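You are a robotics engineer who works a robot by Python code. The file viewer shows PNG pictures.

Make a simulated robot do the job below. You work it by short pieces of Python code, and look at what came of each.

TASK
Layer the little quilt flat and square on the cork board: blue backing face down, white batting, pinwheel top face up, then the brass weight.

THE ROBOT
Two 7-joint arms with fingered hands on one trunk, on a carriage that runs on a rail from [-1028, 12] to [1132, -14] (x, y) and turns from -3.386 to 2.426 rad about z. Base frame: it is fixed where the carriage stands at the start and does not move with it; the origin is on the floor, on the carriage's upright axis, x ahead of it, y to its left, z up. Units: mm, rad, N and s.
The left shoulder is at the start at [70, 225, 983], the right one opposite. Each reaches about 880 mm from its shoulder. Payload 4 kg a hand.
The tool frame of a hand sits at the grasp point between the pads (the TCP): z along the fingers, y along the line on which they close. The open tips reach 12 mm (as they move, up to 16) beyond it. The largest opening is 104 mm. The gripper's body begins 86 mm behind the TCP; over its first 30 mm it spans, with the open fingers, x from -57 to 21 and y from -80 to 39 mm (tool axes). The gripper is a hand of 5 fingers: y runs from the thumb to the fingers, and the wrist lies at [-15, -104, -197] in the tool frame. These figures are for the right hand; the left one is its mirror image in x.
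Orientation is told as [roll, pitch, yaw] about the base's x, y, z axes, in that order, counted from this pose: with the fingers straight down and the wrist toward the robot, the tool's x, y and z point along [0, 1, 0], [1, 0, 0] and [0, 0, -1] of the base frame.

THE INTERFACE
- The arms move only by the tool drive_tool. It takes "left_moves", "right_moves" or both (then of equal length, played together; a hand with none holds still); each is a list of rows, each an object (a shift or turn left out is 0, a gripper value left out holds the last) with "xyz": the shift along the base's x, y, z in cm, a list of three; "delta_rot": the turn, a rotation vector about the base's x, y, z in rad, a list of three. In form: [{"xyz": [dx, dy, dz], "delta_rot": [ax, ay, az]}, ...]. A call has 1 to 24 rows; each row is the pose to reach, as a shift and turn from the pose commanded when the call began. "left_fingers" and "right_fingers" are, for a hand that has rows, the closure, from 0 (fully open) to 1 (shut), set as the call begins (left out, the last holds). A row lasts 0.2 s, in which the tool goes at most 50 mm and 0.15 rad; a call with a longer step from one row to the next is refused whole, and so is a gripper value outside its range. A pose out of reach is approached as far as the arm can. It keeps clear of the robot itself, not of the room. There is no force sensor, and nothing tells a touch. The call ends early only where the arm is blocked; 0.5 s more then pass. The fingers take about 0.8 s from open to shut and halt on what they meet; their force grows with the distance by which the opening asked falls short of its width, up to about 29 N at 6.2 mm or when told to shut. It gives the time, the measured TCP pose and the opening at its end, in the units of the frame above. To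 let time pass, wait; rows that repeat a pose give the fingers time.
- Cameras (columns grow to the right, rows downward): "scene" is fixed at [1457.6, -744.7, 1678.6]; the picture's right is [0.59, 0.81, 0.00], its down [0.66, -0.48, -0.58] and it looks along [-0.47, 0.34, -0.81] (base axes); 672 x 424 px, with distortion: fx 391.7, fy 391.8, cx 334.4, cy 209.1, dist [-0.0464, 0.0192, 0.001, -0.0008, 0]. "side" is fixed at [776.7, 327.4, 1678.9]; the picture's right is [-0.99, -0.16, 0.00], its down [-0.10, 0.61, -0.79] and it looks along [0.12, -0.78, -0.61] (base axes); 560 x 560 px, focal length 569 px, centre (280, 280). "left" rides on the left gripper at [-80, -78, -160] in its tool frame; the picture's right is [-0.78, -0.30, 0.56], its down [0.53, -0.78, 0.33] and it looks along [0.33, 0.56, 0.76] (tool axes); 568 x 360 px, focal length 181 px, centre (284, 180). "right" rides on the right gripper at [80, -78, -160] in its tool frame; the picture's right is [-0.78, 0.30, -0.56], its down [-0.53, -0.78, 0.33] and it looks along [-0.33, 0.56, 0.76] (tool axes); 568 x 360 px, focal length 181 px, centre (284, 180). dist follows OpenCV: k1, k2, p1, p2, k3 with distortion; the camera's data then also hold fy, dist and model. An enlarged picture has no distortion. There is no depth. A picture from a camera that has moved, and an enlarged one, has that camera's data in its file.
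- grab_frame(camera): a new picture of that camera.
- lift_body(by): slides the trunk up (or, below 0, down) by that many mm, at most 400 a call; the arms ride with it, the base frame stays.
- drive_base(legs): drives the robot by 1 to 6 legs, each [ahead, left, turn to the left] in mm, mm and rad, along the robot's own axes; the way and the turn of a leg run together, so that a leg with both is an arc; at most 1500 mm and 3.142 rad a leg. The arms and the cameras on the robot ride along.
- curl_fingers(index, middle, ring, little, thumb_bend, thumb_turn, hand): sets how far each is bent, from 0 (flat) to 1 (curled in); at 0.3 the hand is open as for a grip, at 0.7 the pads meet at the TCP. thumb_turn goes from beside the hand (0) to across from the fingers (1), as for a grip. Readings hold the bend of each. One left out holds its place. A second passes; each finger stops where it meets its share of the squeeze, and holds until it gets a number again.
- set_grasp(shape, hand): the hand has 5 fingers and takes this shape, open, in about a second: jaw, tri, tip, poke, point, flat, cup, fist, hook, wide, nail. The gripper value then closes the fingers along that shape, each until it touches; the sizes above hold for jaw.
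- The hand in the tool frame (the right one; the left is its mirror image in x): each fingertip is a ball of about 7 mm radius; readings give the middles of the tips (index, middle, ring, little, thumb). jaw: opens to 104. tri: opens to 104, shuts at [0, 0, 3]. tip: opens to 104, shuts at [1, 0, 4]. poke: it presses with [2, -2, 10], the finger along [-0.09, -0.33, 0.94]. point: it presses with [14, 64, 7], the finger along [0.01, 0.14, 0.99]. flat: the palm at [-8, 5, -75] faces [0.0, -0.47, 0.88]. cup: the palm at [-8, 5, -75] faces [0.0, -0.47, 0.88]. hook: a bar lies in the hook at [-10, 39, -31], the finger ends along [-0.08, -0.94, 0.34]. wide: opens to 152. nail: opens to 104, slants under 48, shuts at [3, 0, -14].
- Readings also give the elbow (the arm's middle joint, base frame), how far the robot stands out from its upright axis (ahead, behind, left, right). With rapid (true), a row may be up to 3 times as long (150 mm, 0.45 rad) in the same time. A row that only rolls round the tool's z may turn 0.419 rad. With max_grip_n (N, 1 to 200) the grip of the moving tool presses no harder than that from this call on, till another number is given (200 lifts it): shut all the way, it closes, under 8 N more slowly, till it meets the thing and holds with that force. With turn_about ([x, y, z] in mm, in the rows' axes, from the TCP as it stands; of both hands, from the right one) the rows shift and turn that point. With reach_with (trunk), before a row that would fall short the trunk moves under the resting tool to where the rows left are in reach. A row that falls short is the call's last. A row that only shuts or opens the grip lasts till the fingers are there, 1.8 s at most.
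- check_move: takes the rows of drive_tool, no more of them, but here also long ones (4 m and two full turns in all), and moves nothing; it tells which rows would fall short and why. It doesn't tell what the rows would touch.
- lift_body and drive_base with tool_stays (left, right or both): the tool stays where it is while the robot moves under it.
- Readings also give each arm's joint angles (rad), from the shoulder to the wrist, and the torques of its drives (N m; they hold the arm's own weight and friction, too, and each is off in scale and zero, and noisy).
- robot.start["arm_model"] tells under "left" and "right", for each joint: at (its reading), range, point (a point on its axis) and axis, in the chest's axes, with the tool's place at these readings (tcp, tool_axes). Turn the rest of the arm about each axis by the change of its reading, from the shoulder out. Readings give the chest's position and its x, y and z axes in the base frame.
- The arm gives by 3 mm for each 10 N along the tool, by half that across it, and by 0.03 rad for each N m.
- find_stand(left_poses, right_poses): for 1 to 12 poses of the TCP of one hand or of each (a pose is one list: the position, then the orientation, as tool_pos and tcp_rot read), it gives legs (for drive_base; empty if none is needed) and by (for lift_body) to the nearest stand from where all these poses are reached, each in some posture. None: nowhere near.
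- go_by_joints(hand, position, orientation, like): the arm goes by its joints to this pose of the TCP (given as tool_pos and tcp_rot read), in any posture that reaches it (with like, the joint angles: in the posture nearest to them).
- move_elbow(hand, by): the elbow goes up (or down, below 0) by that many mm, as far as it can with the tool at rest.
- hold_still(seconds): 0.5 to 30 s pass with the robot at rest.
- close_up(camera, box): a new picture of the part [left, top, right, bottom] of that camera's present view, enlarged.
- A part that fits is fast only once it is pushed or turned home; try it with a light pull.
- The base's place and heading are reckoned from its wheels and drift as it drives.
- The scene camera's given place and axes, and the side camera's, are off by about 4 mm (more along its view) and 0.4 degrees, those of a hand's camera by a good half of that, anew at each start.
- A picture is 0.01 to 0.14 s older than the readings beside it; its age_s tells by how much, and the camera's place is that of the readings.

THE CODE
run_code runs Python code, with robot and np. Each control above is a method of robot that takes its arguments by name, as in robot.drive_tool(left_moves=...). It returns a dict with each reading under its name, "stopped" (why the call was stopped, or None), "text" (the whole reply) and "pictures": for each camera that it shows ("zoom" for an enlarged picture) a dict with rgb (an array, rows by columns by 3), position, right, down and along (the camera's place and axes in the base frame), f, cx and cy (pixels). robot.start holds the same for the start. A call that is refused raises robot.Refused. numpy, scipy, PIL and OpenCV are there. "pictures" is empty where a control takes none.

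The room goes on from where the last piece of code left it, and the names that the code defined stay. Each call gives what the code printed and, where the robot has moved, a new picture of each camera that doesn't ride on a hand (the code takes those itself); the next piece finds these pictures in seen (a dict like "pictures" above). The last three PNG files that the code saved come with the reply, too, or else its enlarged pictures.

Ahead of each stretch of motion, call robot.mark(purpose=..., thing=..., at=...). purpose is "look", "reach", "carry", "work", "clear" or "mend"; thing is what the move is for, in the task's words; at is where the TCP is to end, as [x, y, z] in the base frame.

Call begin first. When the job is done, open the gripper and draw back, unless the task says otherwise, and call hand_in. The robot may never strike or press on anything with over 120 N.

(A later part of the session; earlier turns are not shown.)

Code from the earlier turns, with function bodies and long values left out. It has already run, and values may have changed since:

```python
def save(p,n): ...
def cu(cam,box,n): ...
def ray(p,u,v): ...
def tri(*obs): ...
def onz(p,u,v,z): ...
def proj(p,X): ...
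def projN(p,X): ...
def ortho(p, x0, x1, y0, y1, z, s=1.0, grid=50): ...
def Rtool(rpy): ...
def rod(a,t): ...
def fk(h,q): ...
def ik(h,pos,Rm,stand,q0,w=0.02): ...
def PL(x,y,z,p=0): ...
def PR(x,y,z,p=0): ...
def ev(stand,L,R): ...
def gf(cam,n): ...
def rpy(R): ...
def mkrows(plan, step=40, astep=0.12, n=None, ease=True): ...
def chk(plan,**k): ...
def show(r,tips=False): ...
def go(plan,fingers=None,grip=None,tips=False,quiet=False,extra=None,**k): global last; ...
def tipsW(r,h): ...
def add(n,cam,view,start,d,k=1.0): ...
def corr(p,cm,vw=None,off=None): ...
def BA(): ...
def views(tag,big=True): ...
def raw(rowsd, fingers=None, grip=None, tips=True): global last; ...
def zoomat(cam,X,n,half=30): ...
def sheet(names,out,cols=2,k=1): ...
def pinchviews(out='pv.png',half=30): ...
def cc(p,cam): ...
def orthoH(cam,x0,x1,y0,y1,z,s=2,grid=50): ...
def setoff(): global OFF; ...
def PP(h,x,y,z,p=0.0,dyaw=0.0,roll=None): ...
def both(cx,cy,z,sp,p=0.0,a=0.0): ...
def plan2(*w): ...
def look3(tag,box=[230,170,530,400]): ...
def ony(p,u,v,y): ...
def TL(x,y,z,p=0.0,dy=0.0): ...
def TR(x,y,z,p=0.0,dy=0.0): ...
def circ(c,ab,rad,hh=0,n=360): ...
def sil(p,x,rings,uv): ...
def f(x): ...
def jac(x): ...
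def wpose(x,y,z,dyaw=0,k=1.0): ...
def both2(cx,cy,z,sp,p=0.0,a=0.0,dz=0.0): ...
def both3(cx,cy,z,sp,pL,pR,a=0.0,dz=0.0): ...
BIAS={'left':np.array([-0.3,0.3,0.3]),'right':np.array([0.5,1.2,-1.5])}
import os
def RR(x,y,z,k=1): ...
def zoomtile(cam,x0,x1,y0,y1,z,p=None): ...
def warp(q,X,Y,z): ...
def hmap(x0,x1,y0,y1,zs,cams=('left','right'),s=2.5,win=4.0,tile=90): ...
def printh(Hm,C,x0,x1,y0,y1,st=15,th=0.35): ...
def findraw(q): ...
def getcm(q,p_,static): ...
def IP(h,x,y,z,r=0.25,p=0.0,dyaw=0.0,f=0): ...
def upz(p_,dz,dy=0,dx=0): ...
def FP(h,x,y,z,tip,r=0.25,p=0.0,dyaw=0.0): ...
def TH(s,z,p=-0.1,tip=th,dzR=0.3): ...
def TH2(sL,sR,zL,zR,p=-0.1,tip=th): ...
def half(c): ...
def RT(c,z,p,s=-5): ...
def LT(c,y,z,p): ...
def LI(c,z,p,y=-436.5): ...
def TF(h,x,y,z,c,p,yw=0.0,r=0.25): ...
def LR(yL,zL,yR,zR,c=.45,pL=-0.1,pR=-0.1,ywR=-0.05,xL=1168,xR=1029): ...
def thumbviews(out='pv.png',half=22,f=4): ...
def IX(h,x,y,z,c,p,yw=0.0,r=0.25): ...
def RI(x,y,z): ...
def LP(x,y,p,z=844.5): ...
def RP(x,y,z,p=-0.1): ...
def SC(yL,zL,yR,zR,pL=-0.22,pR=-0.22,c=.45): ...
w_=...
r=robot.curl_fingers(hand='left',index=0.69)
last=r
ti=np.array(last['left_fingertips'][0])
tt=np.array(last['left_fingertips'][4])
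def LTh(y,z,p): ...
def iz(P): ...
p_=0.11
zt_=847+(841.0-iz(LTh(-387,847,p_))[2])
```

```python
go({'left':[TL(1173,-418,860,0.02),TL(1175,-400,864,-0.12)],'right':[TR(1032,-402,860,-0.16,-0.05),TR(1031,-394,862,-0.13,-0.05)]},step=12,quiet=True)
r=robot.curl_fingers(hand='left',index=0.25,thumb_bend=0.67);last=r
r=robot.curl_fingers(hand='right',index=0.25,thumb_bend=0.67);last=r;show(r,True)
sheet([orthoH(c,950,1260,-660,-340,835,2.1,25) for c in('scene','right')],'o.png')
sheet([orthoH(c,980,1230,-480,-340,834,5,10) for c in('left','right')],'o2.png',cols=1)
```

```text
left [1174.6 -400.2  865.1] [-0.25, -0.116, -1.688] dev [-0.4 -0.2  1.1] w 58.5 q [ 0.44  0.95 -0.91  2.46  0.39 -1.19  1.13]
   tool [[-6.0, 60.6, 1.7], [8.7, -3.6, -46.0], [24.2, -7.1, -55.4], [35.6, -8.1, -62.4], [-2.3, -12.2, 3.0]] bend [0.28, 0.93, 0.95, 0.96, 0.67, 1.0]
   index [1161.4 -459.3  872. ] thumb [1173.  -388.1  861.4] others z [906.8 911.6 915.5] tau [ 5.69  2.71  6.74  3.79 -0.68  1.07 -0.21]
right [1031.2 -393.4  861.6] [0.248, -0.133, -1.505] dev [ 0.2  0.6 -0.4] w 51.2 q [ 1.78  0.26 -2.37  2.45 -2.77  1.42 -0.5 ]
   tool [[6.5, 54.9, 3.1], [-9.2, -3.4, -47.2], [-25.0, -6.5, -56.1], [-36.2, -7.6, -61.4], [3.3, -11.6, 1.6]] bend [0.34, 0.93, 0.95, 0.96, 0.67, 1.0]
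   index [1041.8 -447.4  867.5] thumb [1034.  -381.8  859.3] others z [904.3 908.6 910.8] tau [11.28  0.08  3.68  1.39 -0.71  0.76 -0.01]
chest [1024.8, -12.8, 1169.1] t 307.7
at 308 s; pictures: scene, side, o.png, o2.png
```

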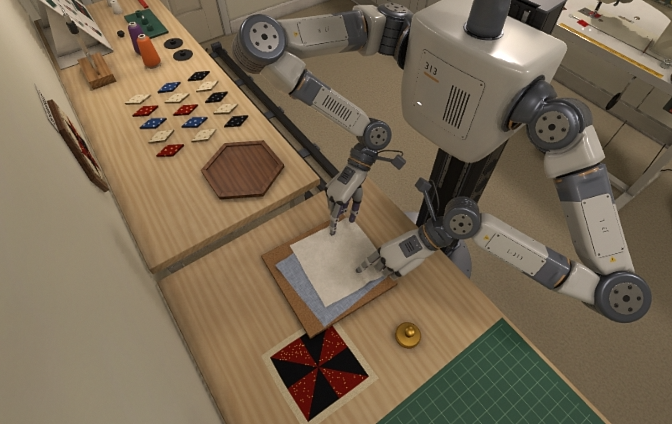

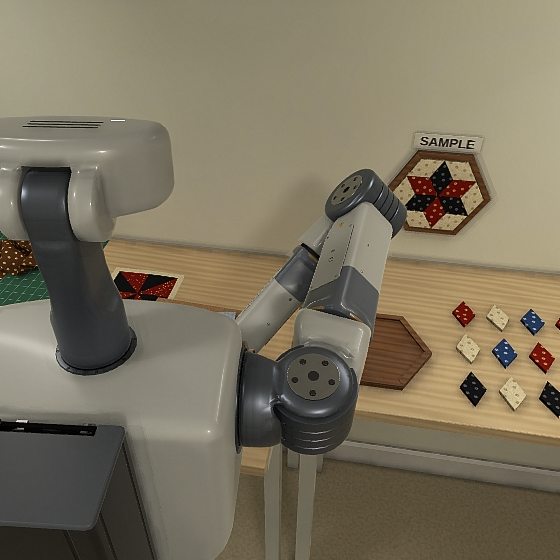

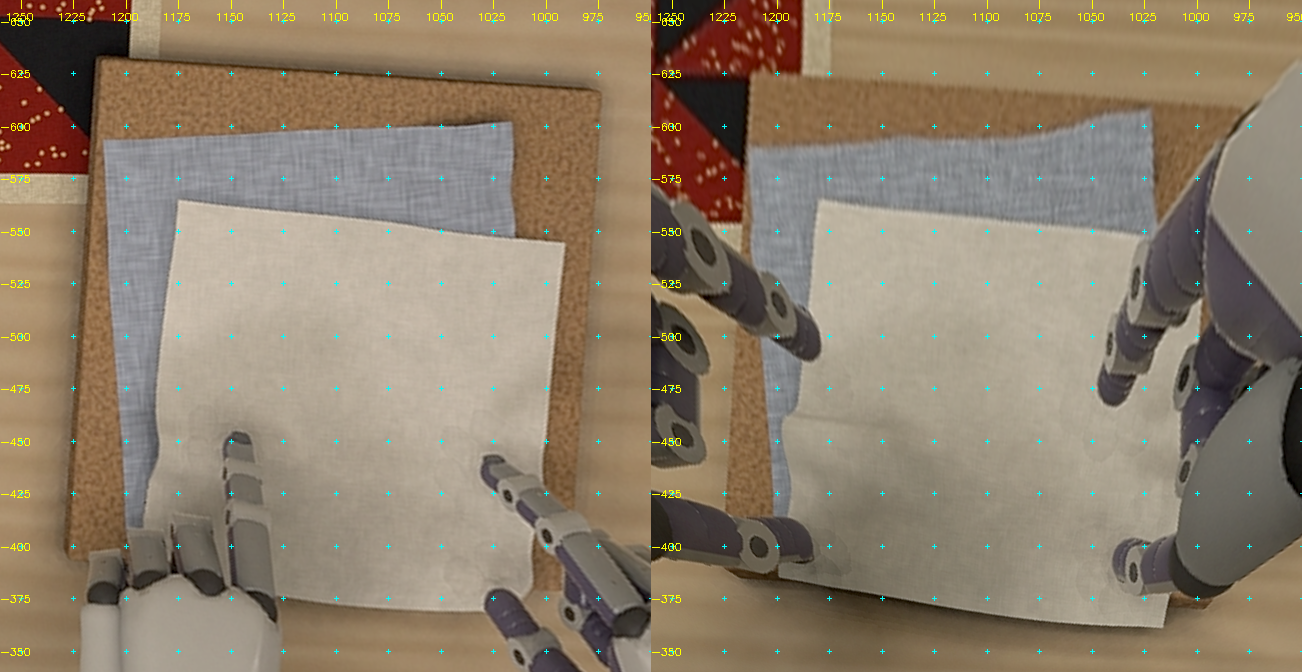

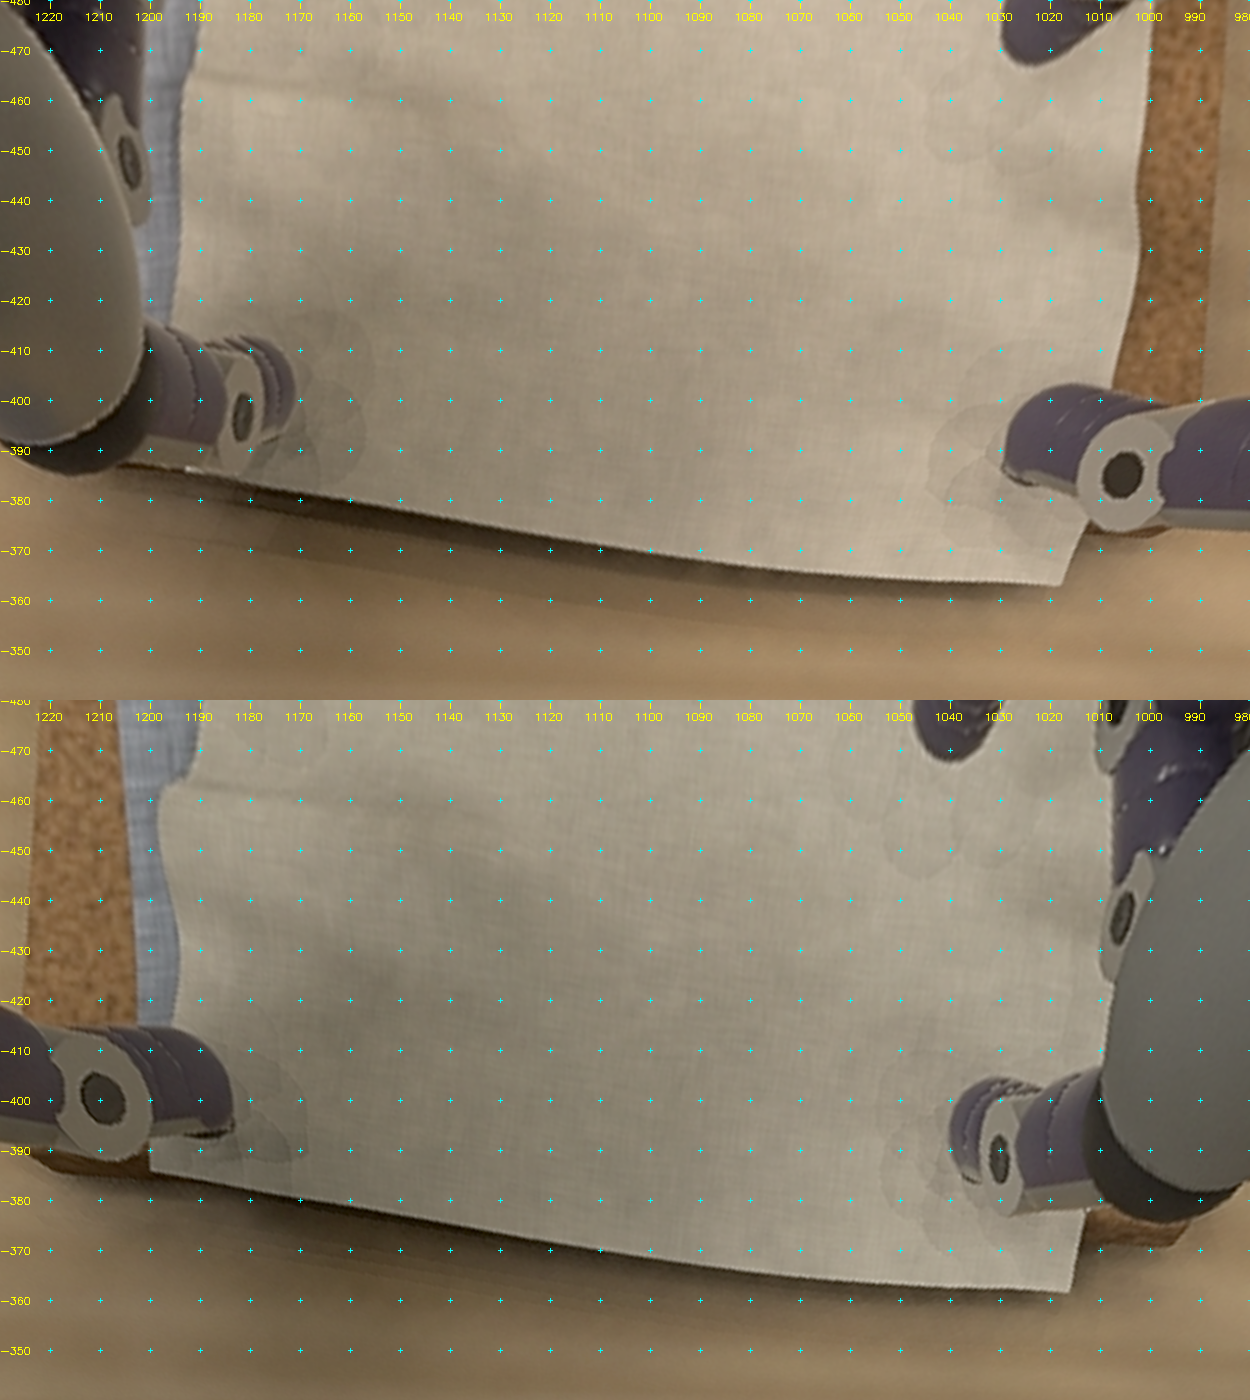

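```python
r=robot.curl_fingers(hand='left',index=0.17);last=r
def TT(h,x,y,z,p=-0.13,yw=None): return FP(h,x,y,z,last[h+'_fingertips'][4],.25,p,(0 if h=='left' else -0.05) if yw is None else yw)
def two(yL,zL,yR,zR,p=-0.13): return TT('left',1176,yL,zL,p),TT('right',1034,yR,zR,p)
w_=[two(-391,853,-384,853),two(-392.5,845,-384.5,845),two(-392.5,840.8,-384.5,840.5),two(-393,840.6,-386,840.3),two(-397,840.6,-393,840.3),two(-401,840.6,-400,840.3),two(-405,840.6,-406,840.3),two(-407,840.8,-409,840.5)]
raw(plan2(*w_))
zoomat('right',[1174,-440,845],'t1',42);zoomat('left',[1036,-435,845],'t2',42);sheet(['t1','t2'],'pv.png',k=1.3);os.remove('t1.png');os.remove('t2.png')
sheet([orthoH(c,950,1260,-660,-340,835,2.1,25) for c in('scene','right')],'o.png')
```

```text
left [1178.3 -418.   845.9] [-0.248, -0.129, -1.688] dev [-1.5  2.2  2. ] w 72.5 q [ 0.43  0.93 -0.92  2.38  0.37 -1.11  1.1 ]
   tool [[-8.8, 75.8, -6.0], [8.7, -3.6, -46.0], [24.0, -8.5, -55.1], [35.6, -8.1, -62.4], [-6.0, -11.1, 3.3]] bend [0.19, 0.93, 0.95, 0.96, 0.42, 1.0]
   index [1162.6 -490.8  863.6] thumb [1173.  -406.5  842.8] others z [887.5 891.9 896.2] tau [ 5.    2.53  6.45  3.12 -0.72  0.95 -0.23]
right [1030.2 -420.3  844.9] [0.249, -0.131, -1.504] dev [-0.6  0.8 -1.2] w 51.1 q [ 1.74  0.33 -2.36  2.36 -2.82  1.34 -0.58]
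   tool [[7.1, 55.6, 2.5], [-9.2, -3.4, -47.2], [-25.0, -6.5, -56.1], [-36.2, -7.6, -61.4], [2.6, -10.0, 2.2]] bend [0.34, 0.93, 0.95, 0.96, 0.67, 1.0]
   index [1041.4 -474.9  851.5] thumb [1032.6 -410.4  842.1] others z [887.6 891.8 894.1] tau [11.01  0.39  2.81  0.8  -0.6   0.59 -0.06]
chest [1025.9, -12.1, 1168.7] t 311.2
at 311 s; pictures: scene, side, pv.png, o.png
```

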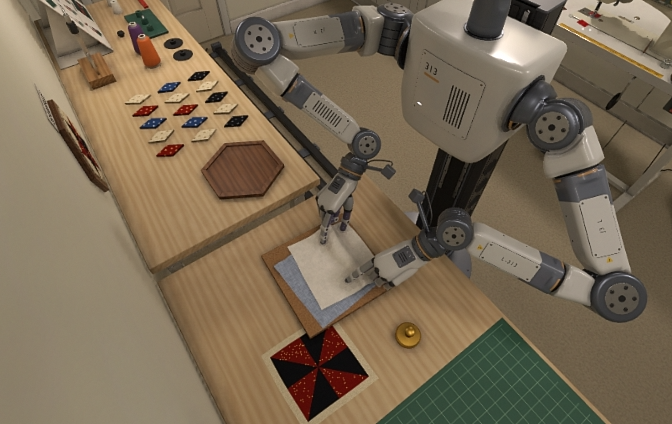

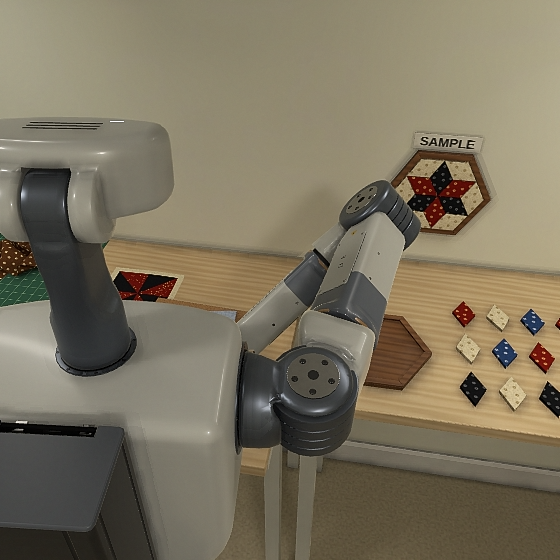

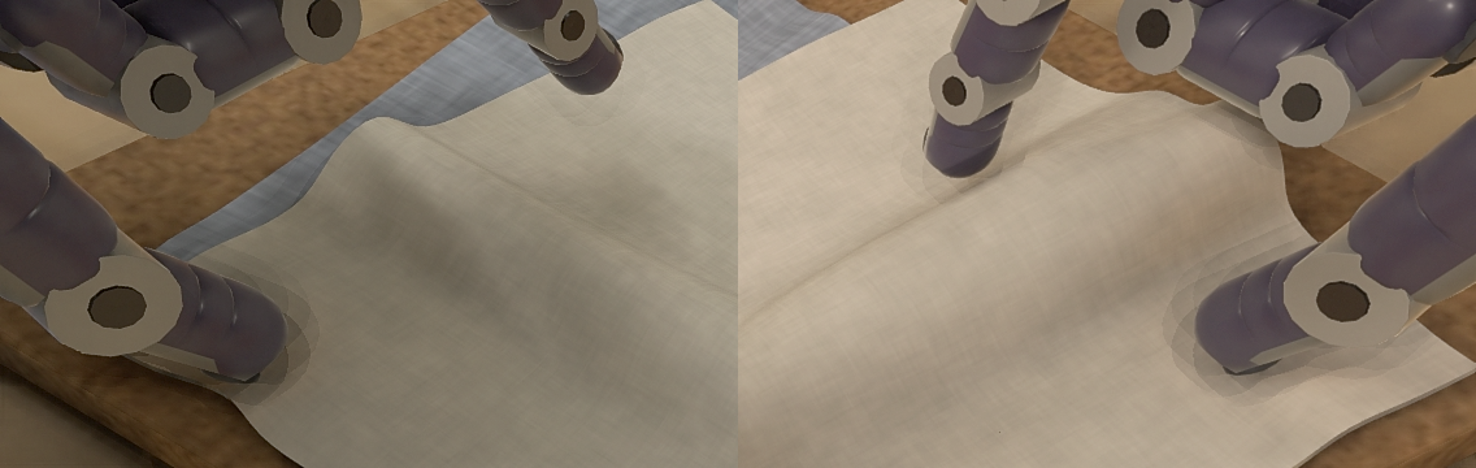

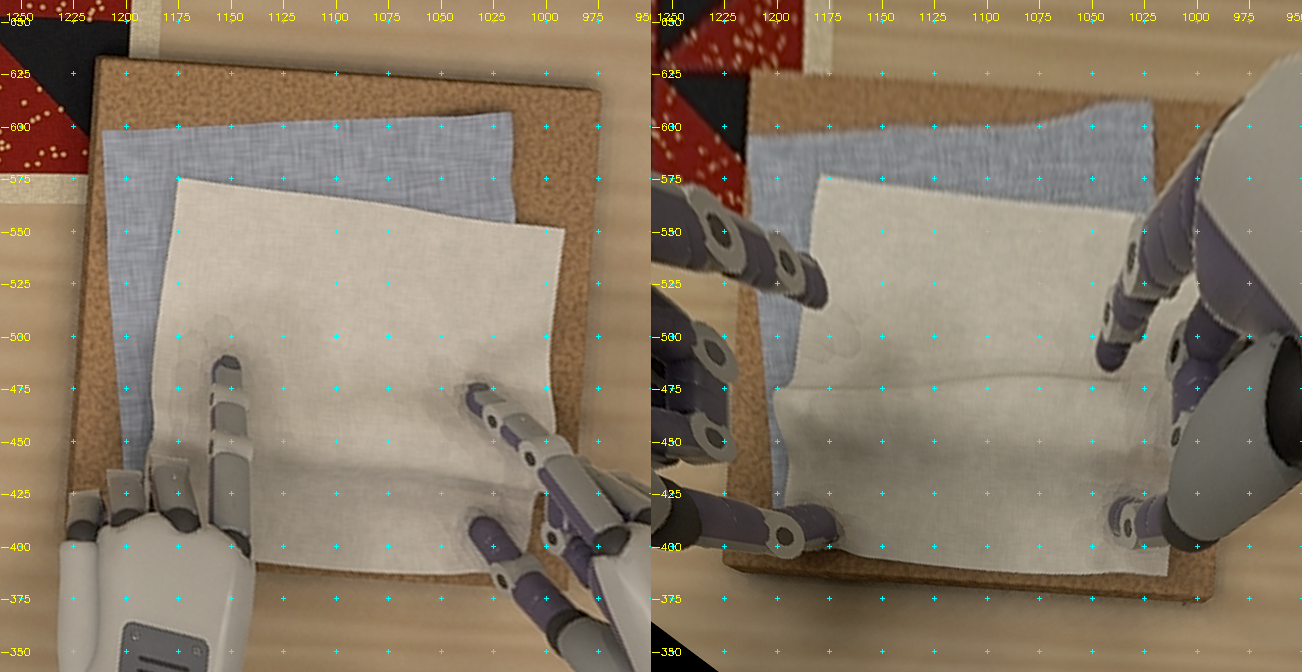

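```python
tl=np.array(last['left_fingertips'][4]);tr_=np.array(last['right_fingertips'][4])
def LQ(p,z=841.0): return FP('left',1174,-408,z,tl,.25,p,0)
def RQ(p,z=840.6): return FP('right',1033.5,-410.5,z,tr_,.25,p,-0.05)
raw({'left':[LQ(-0.08),LQ(-0.04)],'right':[RQ(-0.15),RQ(-0.16)]},tips=False)
r=robot.curl_fingers(hand='right',index=0.76);last=r
r=robot.curl_fingers(hand='left',index=0.33);last=r;show(r,True)
zoomat('right',[1174,-440,845],'t1',42);zoomat('left',[1036,-425,845],'t2',32);sheet(['t1','t2'],'pv.png',k=1.3);os.remove('t1.png');os.remove('t2.png')
```

```text
left [1178.2 -419.8  843.2] [-0.252, -0.043, -1.691] dev [-1.4  0.2  0.3] w 70.7 q [ 0.48  0.91 -0.92  2.34  0.5  -1.17  1.07]
right [1030.  -420.4  844.7] [0.251, -0.156, -1.501] dev [-0.6  1.1 -0.5] w 50.3 q [ 1.73  0.33 -2.37  2.37 -2.85  1.37 -0.57]
chest [1025.7, -12.1, 1168.8] t 312.7
left [1178.  -419.9  843.5] [-0.254, -0.043, -1.691] dev [-1.6  0.1  0.6] w 49.2 q [ 0.48  0.91 -0.92  2.34  0.5  -1.17  1.07]
   tool [[-6.3, 55.2, 4.1], [8.7, -3.6, -46.0], [24.1, -7.1, -56.2], [35.6, -8.1, -62.4], [-4.8, -9.0, 1.7]] bend [0.33, 0.93, 0.95, 0.96, 0.68, 1.0]
   index [1164.3 -473.9  843.5] thumb [1174.  -410.4  842.7] others z [885.6 891.5 894.6] tau [ 6.51  2.35  6.81  3.15 -0.55  0.68 -0.27]
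right [1030.2 -422.6  845.6] [0.253, -0.158, -1.501] dev [-0.4 -1.1  0.4] w 0.0 q [ 1.73  0.33 -2.37  2.37 -2.85  1.37 -0.57]
   tool [[5.6, 1.5, -1.9], [-9.2, -3.4, -47.2], [-25.0, -6.5, -56.1], [-36.2, -7.6, -61.4], [3.5, -8.7, 2.5]] bend [0.73, 0.93, 0.95, 0.96, 0.67, 1.0]
   index [1035.2 -423.2  849. ] thumb [1033.6 -414.   842.7] others z [887.9 892.  894.2] tau [10.22 -0.42  2.36  1.18 -0.11  0.27 -0.14]
chest [1025.6, -12.2, 1168.8] t 315.6
at 316 s; pictures: scene, side, pv.png
```

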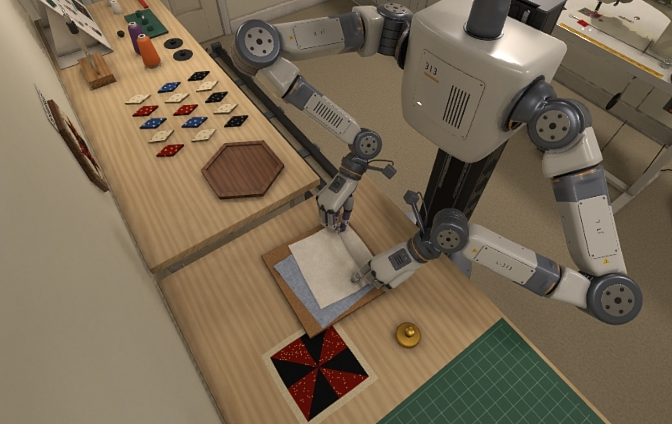

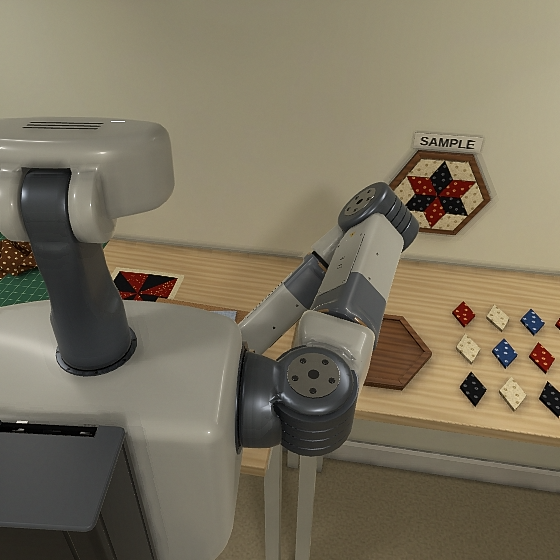

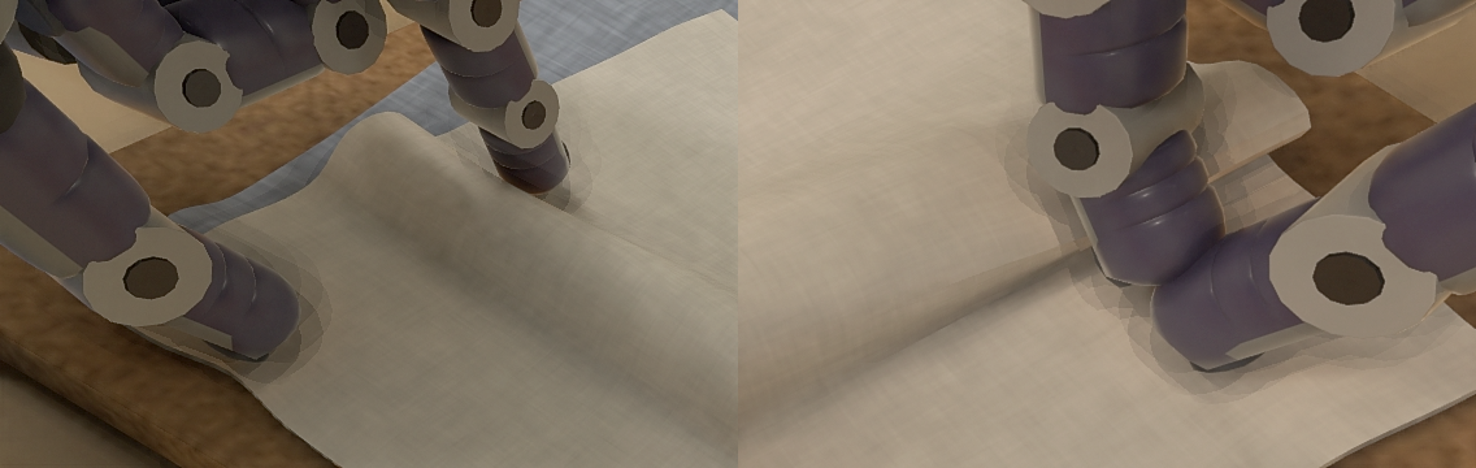

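```python
tl=np.array([-5.4,-10,2.3])
def lv(n='pv.png',X=[1174,-430,845],h_=36):
    zoomat('right',X,'t1',h_);zoomat('left',X,'t2',h_);sheet(['t1','t2'],n,k=1.3);os.remove('t1.png');os.remove('t2.png')
def ltip(): 
    R_=Rtool(last['left_tcp_rot']);P_=np.array(last['left_tool_pos']);print('index',np.round(P_+R_@last['left_fingertips'][0],1),'thumb',np.round(P_+R_@last['left_fingertips'][4],1),last['left_fingertips'][0],last['left_fingertips'][4],last['left_bend'])
raw({'left':[LQ(-0.075,841.3)]},tips=False)
last=robot.curl_fingers(hand='left',index=0.41);ltip()
raw({'left':[LQ(-0.12,841.3)]},tips=False);ltip()
last=robot.curl_fingers(hand='left',index=0.50);ltip()
lv()
sheet([orthoH(c,950,1260,-660,-340,835,2.1,25) for c in('scene','right')],'o.png')
```

```text
left [1178.1 -418.   845. ] [-0.249, -0.077, -1.691] dev [-0.8  0.8  2.4] w 48.9 q [ 0.46  0.92 -0.92  2.36  0.45 -1.15  1.08]
right [1030.4 -423.   846.1] [0.253, -0.159, -1.506] dev [-0.2 -1.5  0.9] w 0.0 q [ 1.73  0.33 -2.37  2.37 -2.85  1.37 -0.57]
chest [1025.8, -12.1, 1168.8] t 316.4
index [1163.9 -476.8  849.1] thumb [1174.2 -410.   843.8] [-6.5, 60.4, 2.3] [-4.3, -7.4, 1.8] [0.29, 0.93, 0.95, 0.96, 0.68, 1.0]
left [1177.2 -418.3  844.7] [-0.251, -0.116, -1.69] dev [-1.7  0.4  1.6] w 55.0 q [ 0.43  0.93 -0.92  2.37  0.39 -1.12  1.09]
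right [1030.6 -421.8  846.9] [0.254, -0.159, -1.503] dev [-0.  -0.3  1.7] w 0.0 q [ 1.73  0.33 -2.37  2.37 -2.85  1.37 -0.57]
chest [1025.8, -11.9, 1168.7] t 317.8
index [1162.9 -477.2  851.3] thumb [1174.8 -409.4  842.6] [-6.9, 60.5, 2.2] [-3.1, -8.7, 1.9] [0.28, 0.93, 0.95, 0.96, 0.68, 1.0]
index [1164.3 -463.4  845.4] thumb [1174.6 -409.6  842.7] [-5.9, 45.9, 6.4] [-3.1, -8.7, 1.9] [0.38, 0.93, 0.95, 0.96, 0.68, 1.0]
at 319 s; pictures: scene, side, pv.png, o.png
```

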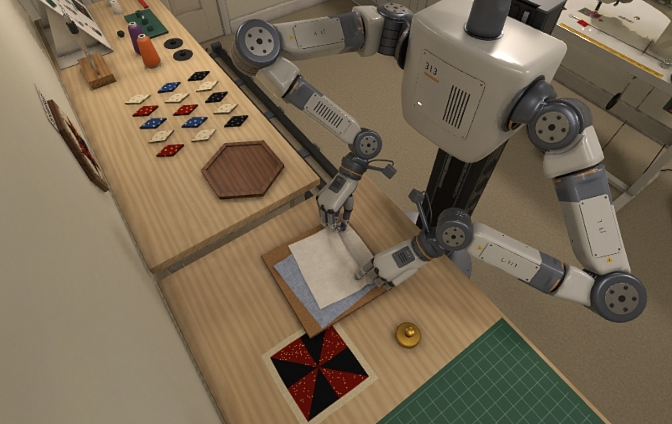

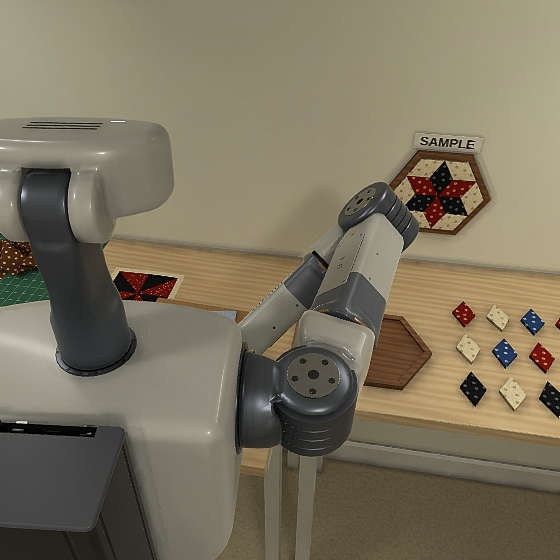

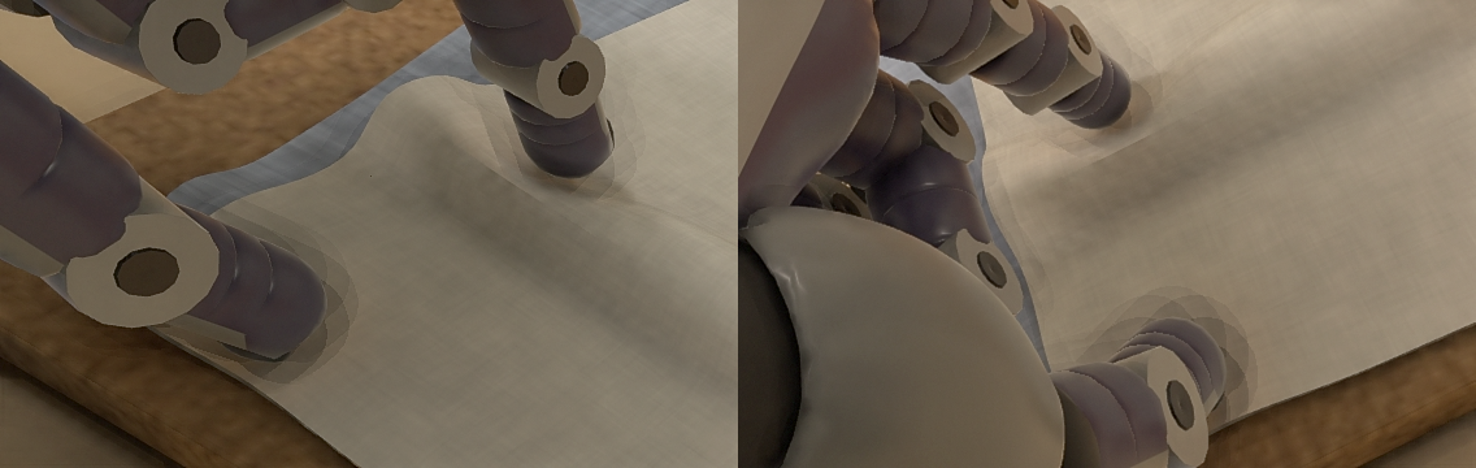

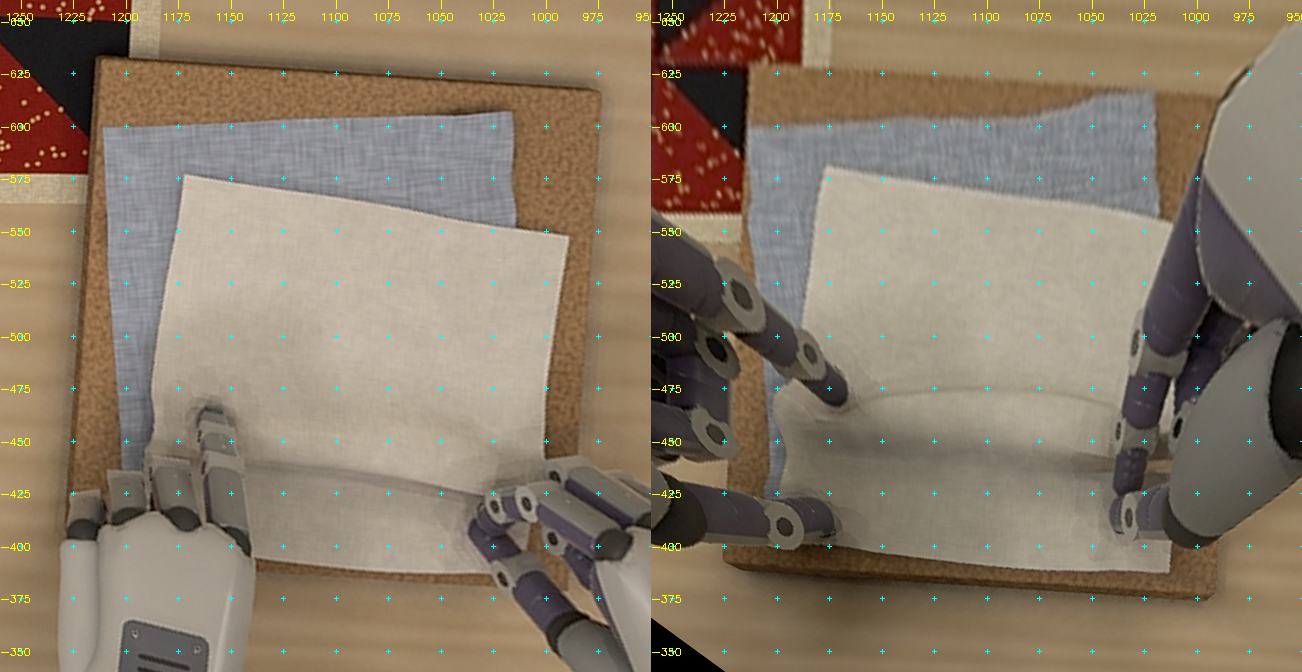

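```python
last=robot.curl_fingers(hand='left',index=0.2)
Rn=TF('right',1032.5,-387,840.6,.5,-0.1,-0.05)
raw({'right':[Rn]*8},fingers={'right':0.5})
zoomat('right',[1174,-440,845],'t1',42);zoomat('left',[1036,-425,845],'t2',42);sheet(['t1','t2'],'pv.png',k=1.3);os.remove('t1.png');os.remove('t2.png')
sheet([orthoH(c,950,1260,-660,-340,835,2.1,25) for c in('scene','right')],'o.png')
```

```text
left [1179.2 -418.9  843.5] [-0.252, -0.114, -1.689] dev [ 0.3 -0.2  0.4] w 66.9 q [ 0.43  0.93 -0.92  2.37  0.39 -1.12  1.1 ]
   tool [[-7.0, 73.6, -3.7], [8.7, -3.6, -46.0], [24.2, -7.7, -54.9], [35.6, -8.1, -62.4], [-5.4, -8.6, 1.2]] bend [0.19, 0.93, 0.95, 0.96, 0.42, 1.0]
   index [1164.8 -490.2  857.2] thumb [1174.7 -409.7  842.7] others z [885.2 889.5 893.8] tau [ 5.13  2.96  6.42  3.42 -0.54  1.02 -0.23]
right [1033.7 -421.3  848.4] [0.247, -0.1, -1.504] dev [ 0.2 -0.3 -0.2] w 48.9 q [ 1.76  0.34 -2.34  2.36 -2.77  1.31 -0.6 ]
   tool [[-0.1, 32.9, 3.2], [-9.2, -3.4, -47.2], [-25.0, -6.5, -56.1], [-36.2, -7.6, -61.4], [-0.2, -31.7, 2.8]] bend [0.5, 0.93, 0.95, 0.96, 0.51, 1.0]
   index [1036.6 -454.2  848.6] thumb [1032.1 -390.1  842.5] others z [891.4 895.8 898.1] tau [11.13 -0.04  3.28  1.41 -0.43  0.44 -0.07]
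chest [1025.9, -12.6, 1168.7] t 322.6
at 323 s; pictures: scene, side, pv.png, o.png
```

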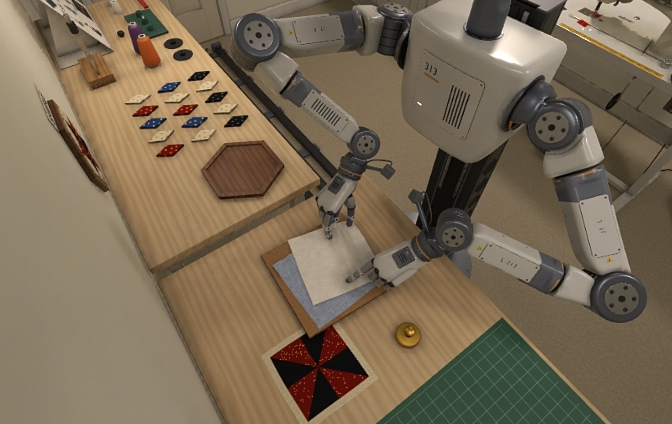

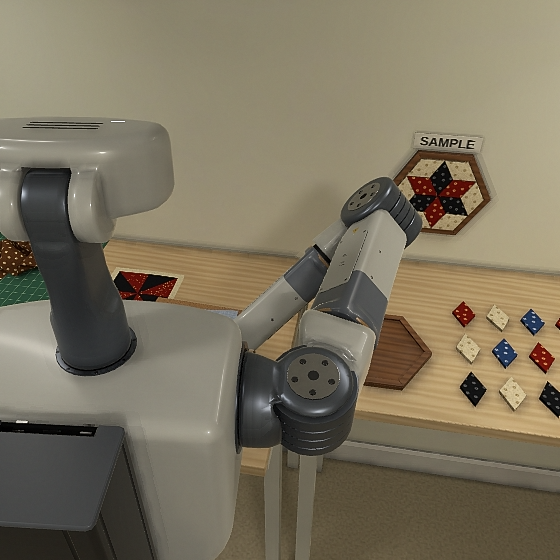

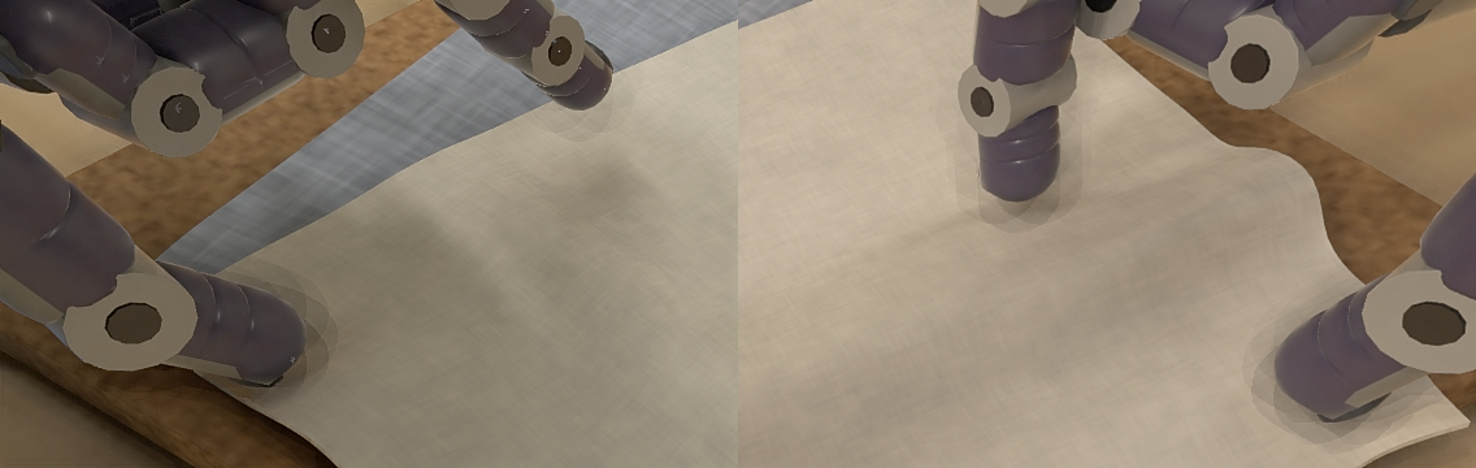

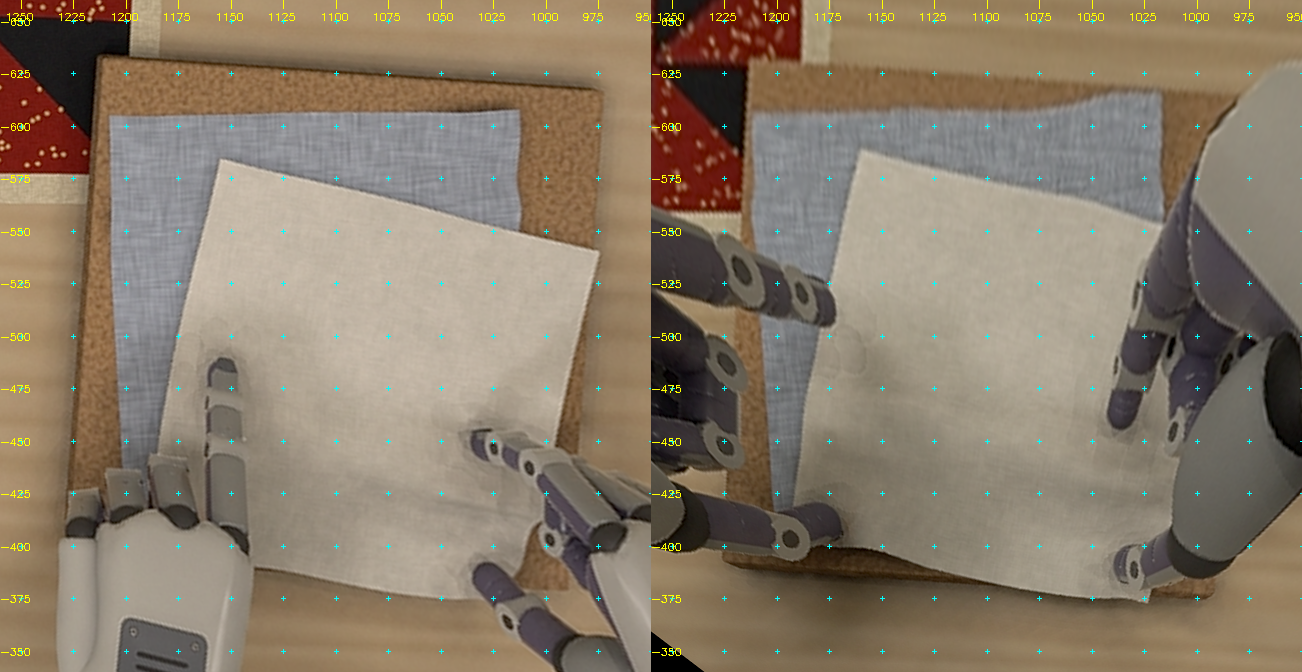

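```python
raw({'right':[TF('right',1032.5-0.15*s,-388-s,840.5,.5,p_,-0.05) for s,p_ in((3,-0.1),(9,-0.09),(15,-0.07),(21,-0.06),(24,-0.05))]})
zoomat('right',[1030,-440,845],'t1',42);zoomat('left',[1030,-440,845],'t2',42);sheet(['t1','t2'],'pv.png',k=1.3);os.remove('t1.png');os.remove('t2.png')
sheet([orthoH(c,950,1260,-660,-340,835,2.1,25) for c in('scene','right')],'o.png')
```

```text
left [1178.9 -418.7  843.5] [-0.252, -0.114, -1.689] dev [0.  0.  0.4] w 69.6 q [ 0.45  0.93 -0.93  2.38  0.4  -1.12  1.11]
   tool [[-7.0, 73.6, -3.7], [8.7, -3.6, -46.0], [24.2, -7.7, -54.9], [35.6, -8.1, -62.4], [-8.2, -10.5, 2.0]] bend [0.19, 0.93, 0.95, 0.96, 0.42, 1.0]
   index [1164.5 -490.   857.2] thumb [1171.8 -407.3  842.4] others z [885.2 889.5 893.8] tau [ 5.76  2.59  6.85  3.58 -0.54  0.83 -0.28]
right [1030.5 -445.3  847.5] [0.251, -0.045, -1.503] dev [0.6 1.  0.6] w 51.1 q [ 1.71  0.46 -2.25  2.29 -2.7   1.2  -0.79]
   tool [[-0.1, 32.9, 3.2], [-9.2, -3.4, -47.2], [-25.0, -6.5, -56.1], [-36.2, -7.6, -61.4], [0.6, -34.1, 1.9]] bend [0.5, 0.93, 0.95, 0.96, 0.5, 1.0]
   index [1033.4 -478.2  845.9] thumb [1029.2 -411.3  844.3] others z [890.7 895.3 897.6] tau [11.72  0.18  3.91  0.86 -0.66  0.64 -0.08]
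chest [1025.0, -10.9, 1165.7] t 324.5
at 325 s; pictures: scene, side, pv.png, o.png
```

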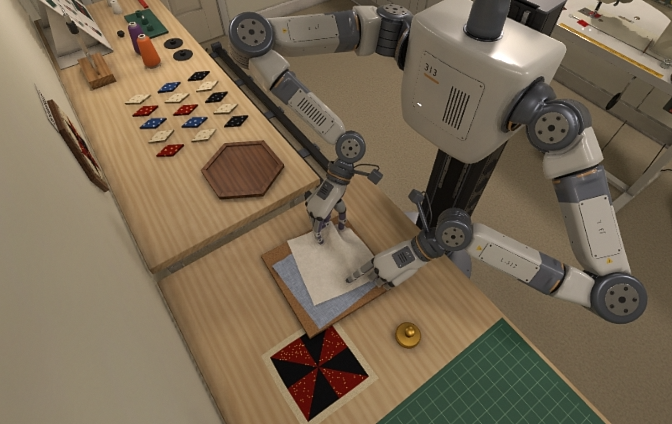

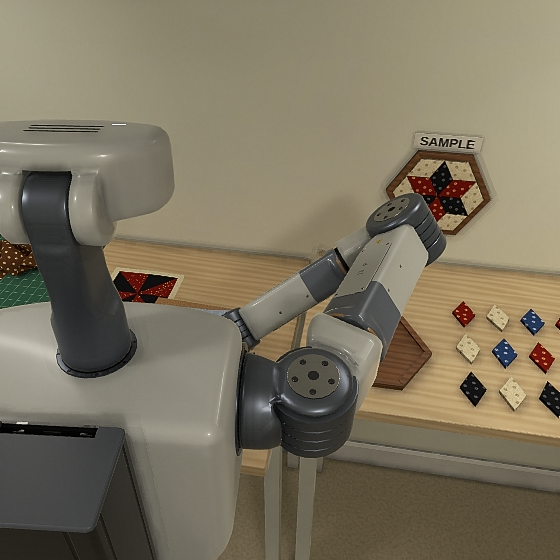

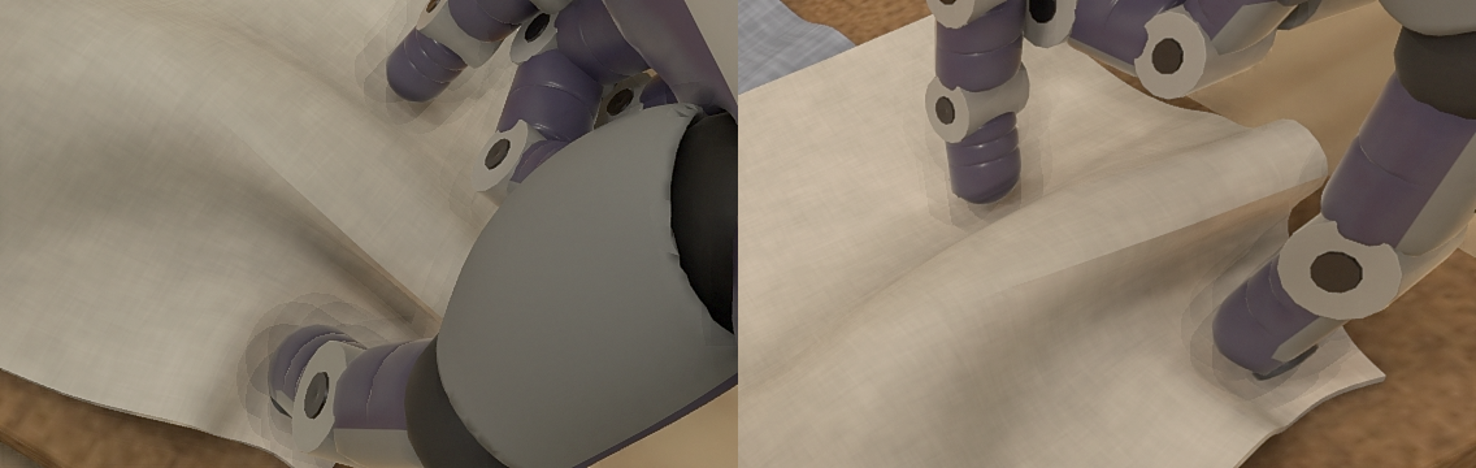

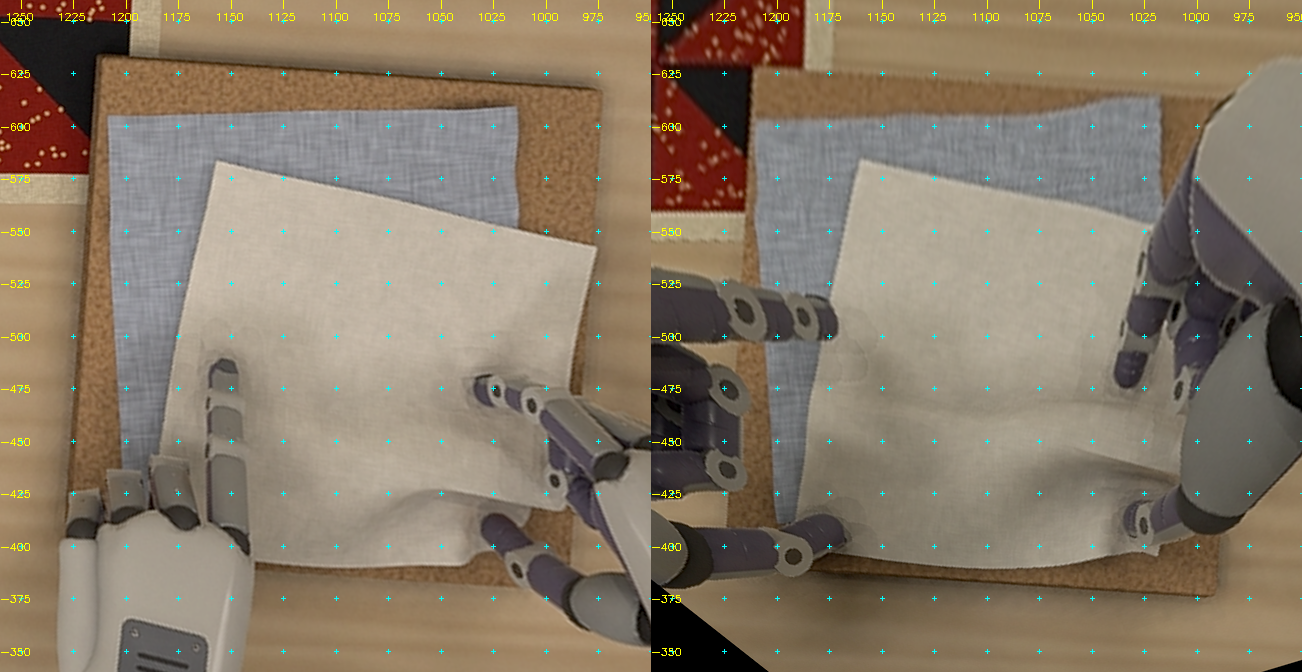

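```python
Rg=TR(1030,-442.5,848.7,-0.005,-0.05)
raw({'right':[Rg]*8},fingers={'right':1.0},grip=10)
zoomat('right',[1030,-440,848],'t1',32);zoomat('left',[1030,-440,848],'t2',32);sheet(['t1','t2'],'pv.png',k=1.3);os.remove('t1.png');os.remove('t2.png')
sheet([orthoH(c,950,1260,-660,-340,835,2.1,25) for c in('scene','right')],'o.png')
```

```text
left [1179.  -418.9  843.5] [-0.252, -0.114, -1.689] dev [ 0.1 -0.2  0.4] w 69.3 q [ 0.45  0.93 -0.93  2.38  0.4  -1.12  1.11]
   tool [[-7.0, 73.6, -3.7], [8.7, -3.6, -46.0], [24.2, -7.7, -54.9], [35.6, -8.1, -62.4], [-8.2, -10.5, 2.0]] bend [0.19, 0.93, 0.95, 0.96, 0.42, 1.0]
   index [1164.6 -490.2  857.2] thumb [1171.9 -407.5  842.4] others z [885.2 889.5 893.8] tau [ 5.69  2.62  6.51  3.35 -0.61  0.9  -0.23]
right [1030.  -441.5  847.6] [0.255, -0.004, -1.504] dev [ 0.   1.  -1.1] w 3.1 q [ 1.73  0.47 -2.24  2.29 -2.64  1.16 -0.81]
   tool [[1.2, 8.0, 5.7], [-9.2, -3.4, -47.2], [-25.0, -6.5, -56.1], [-36.2, -7.6, -61.4], [-0.2, -11.5, 3.4]] bend [0.68, 0.93, 0.95, 0.96, 0.67, 1.0]
   index [1033.1 -449.3  842.4] thumb [1029.9 -430.   844.2] others z [890.9 895.6 897.9] tau [11.99 -0.41  4.75  0.81 -0.69  0.45  0.01]
chest [1025.0, -11.1, 1165.7] t 326.8
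at 327 s; pictures: scene, side, pv.png, o.png
```

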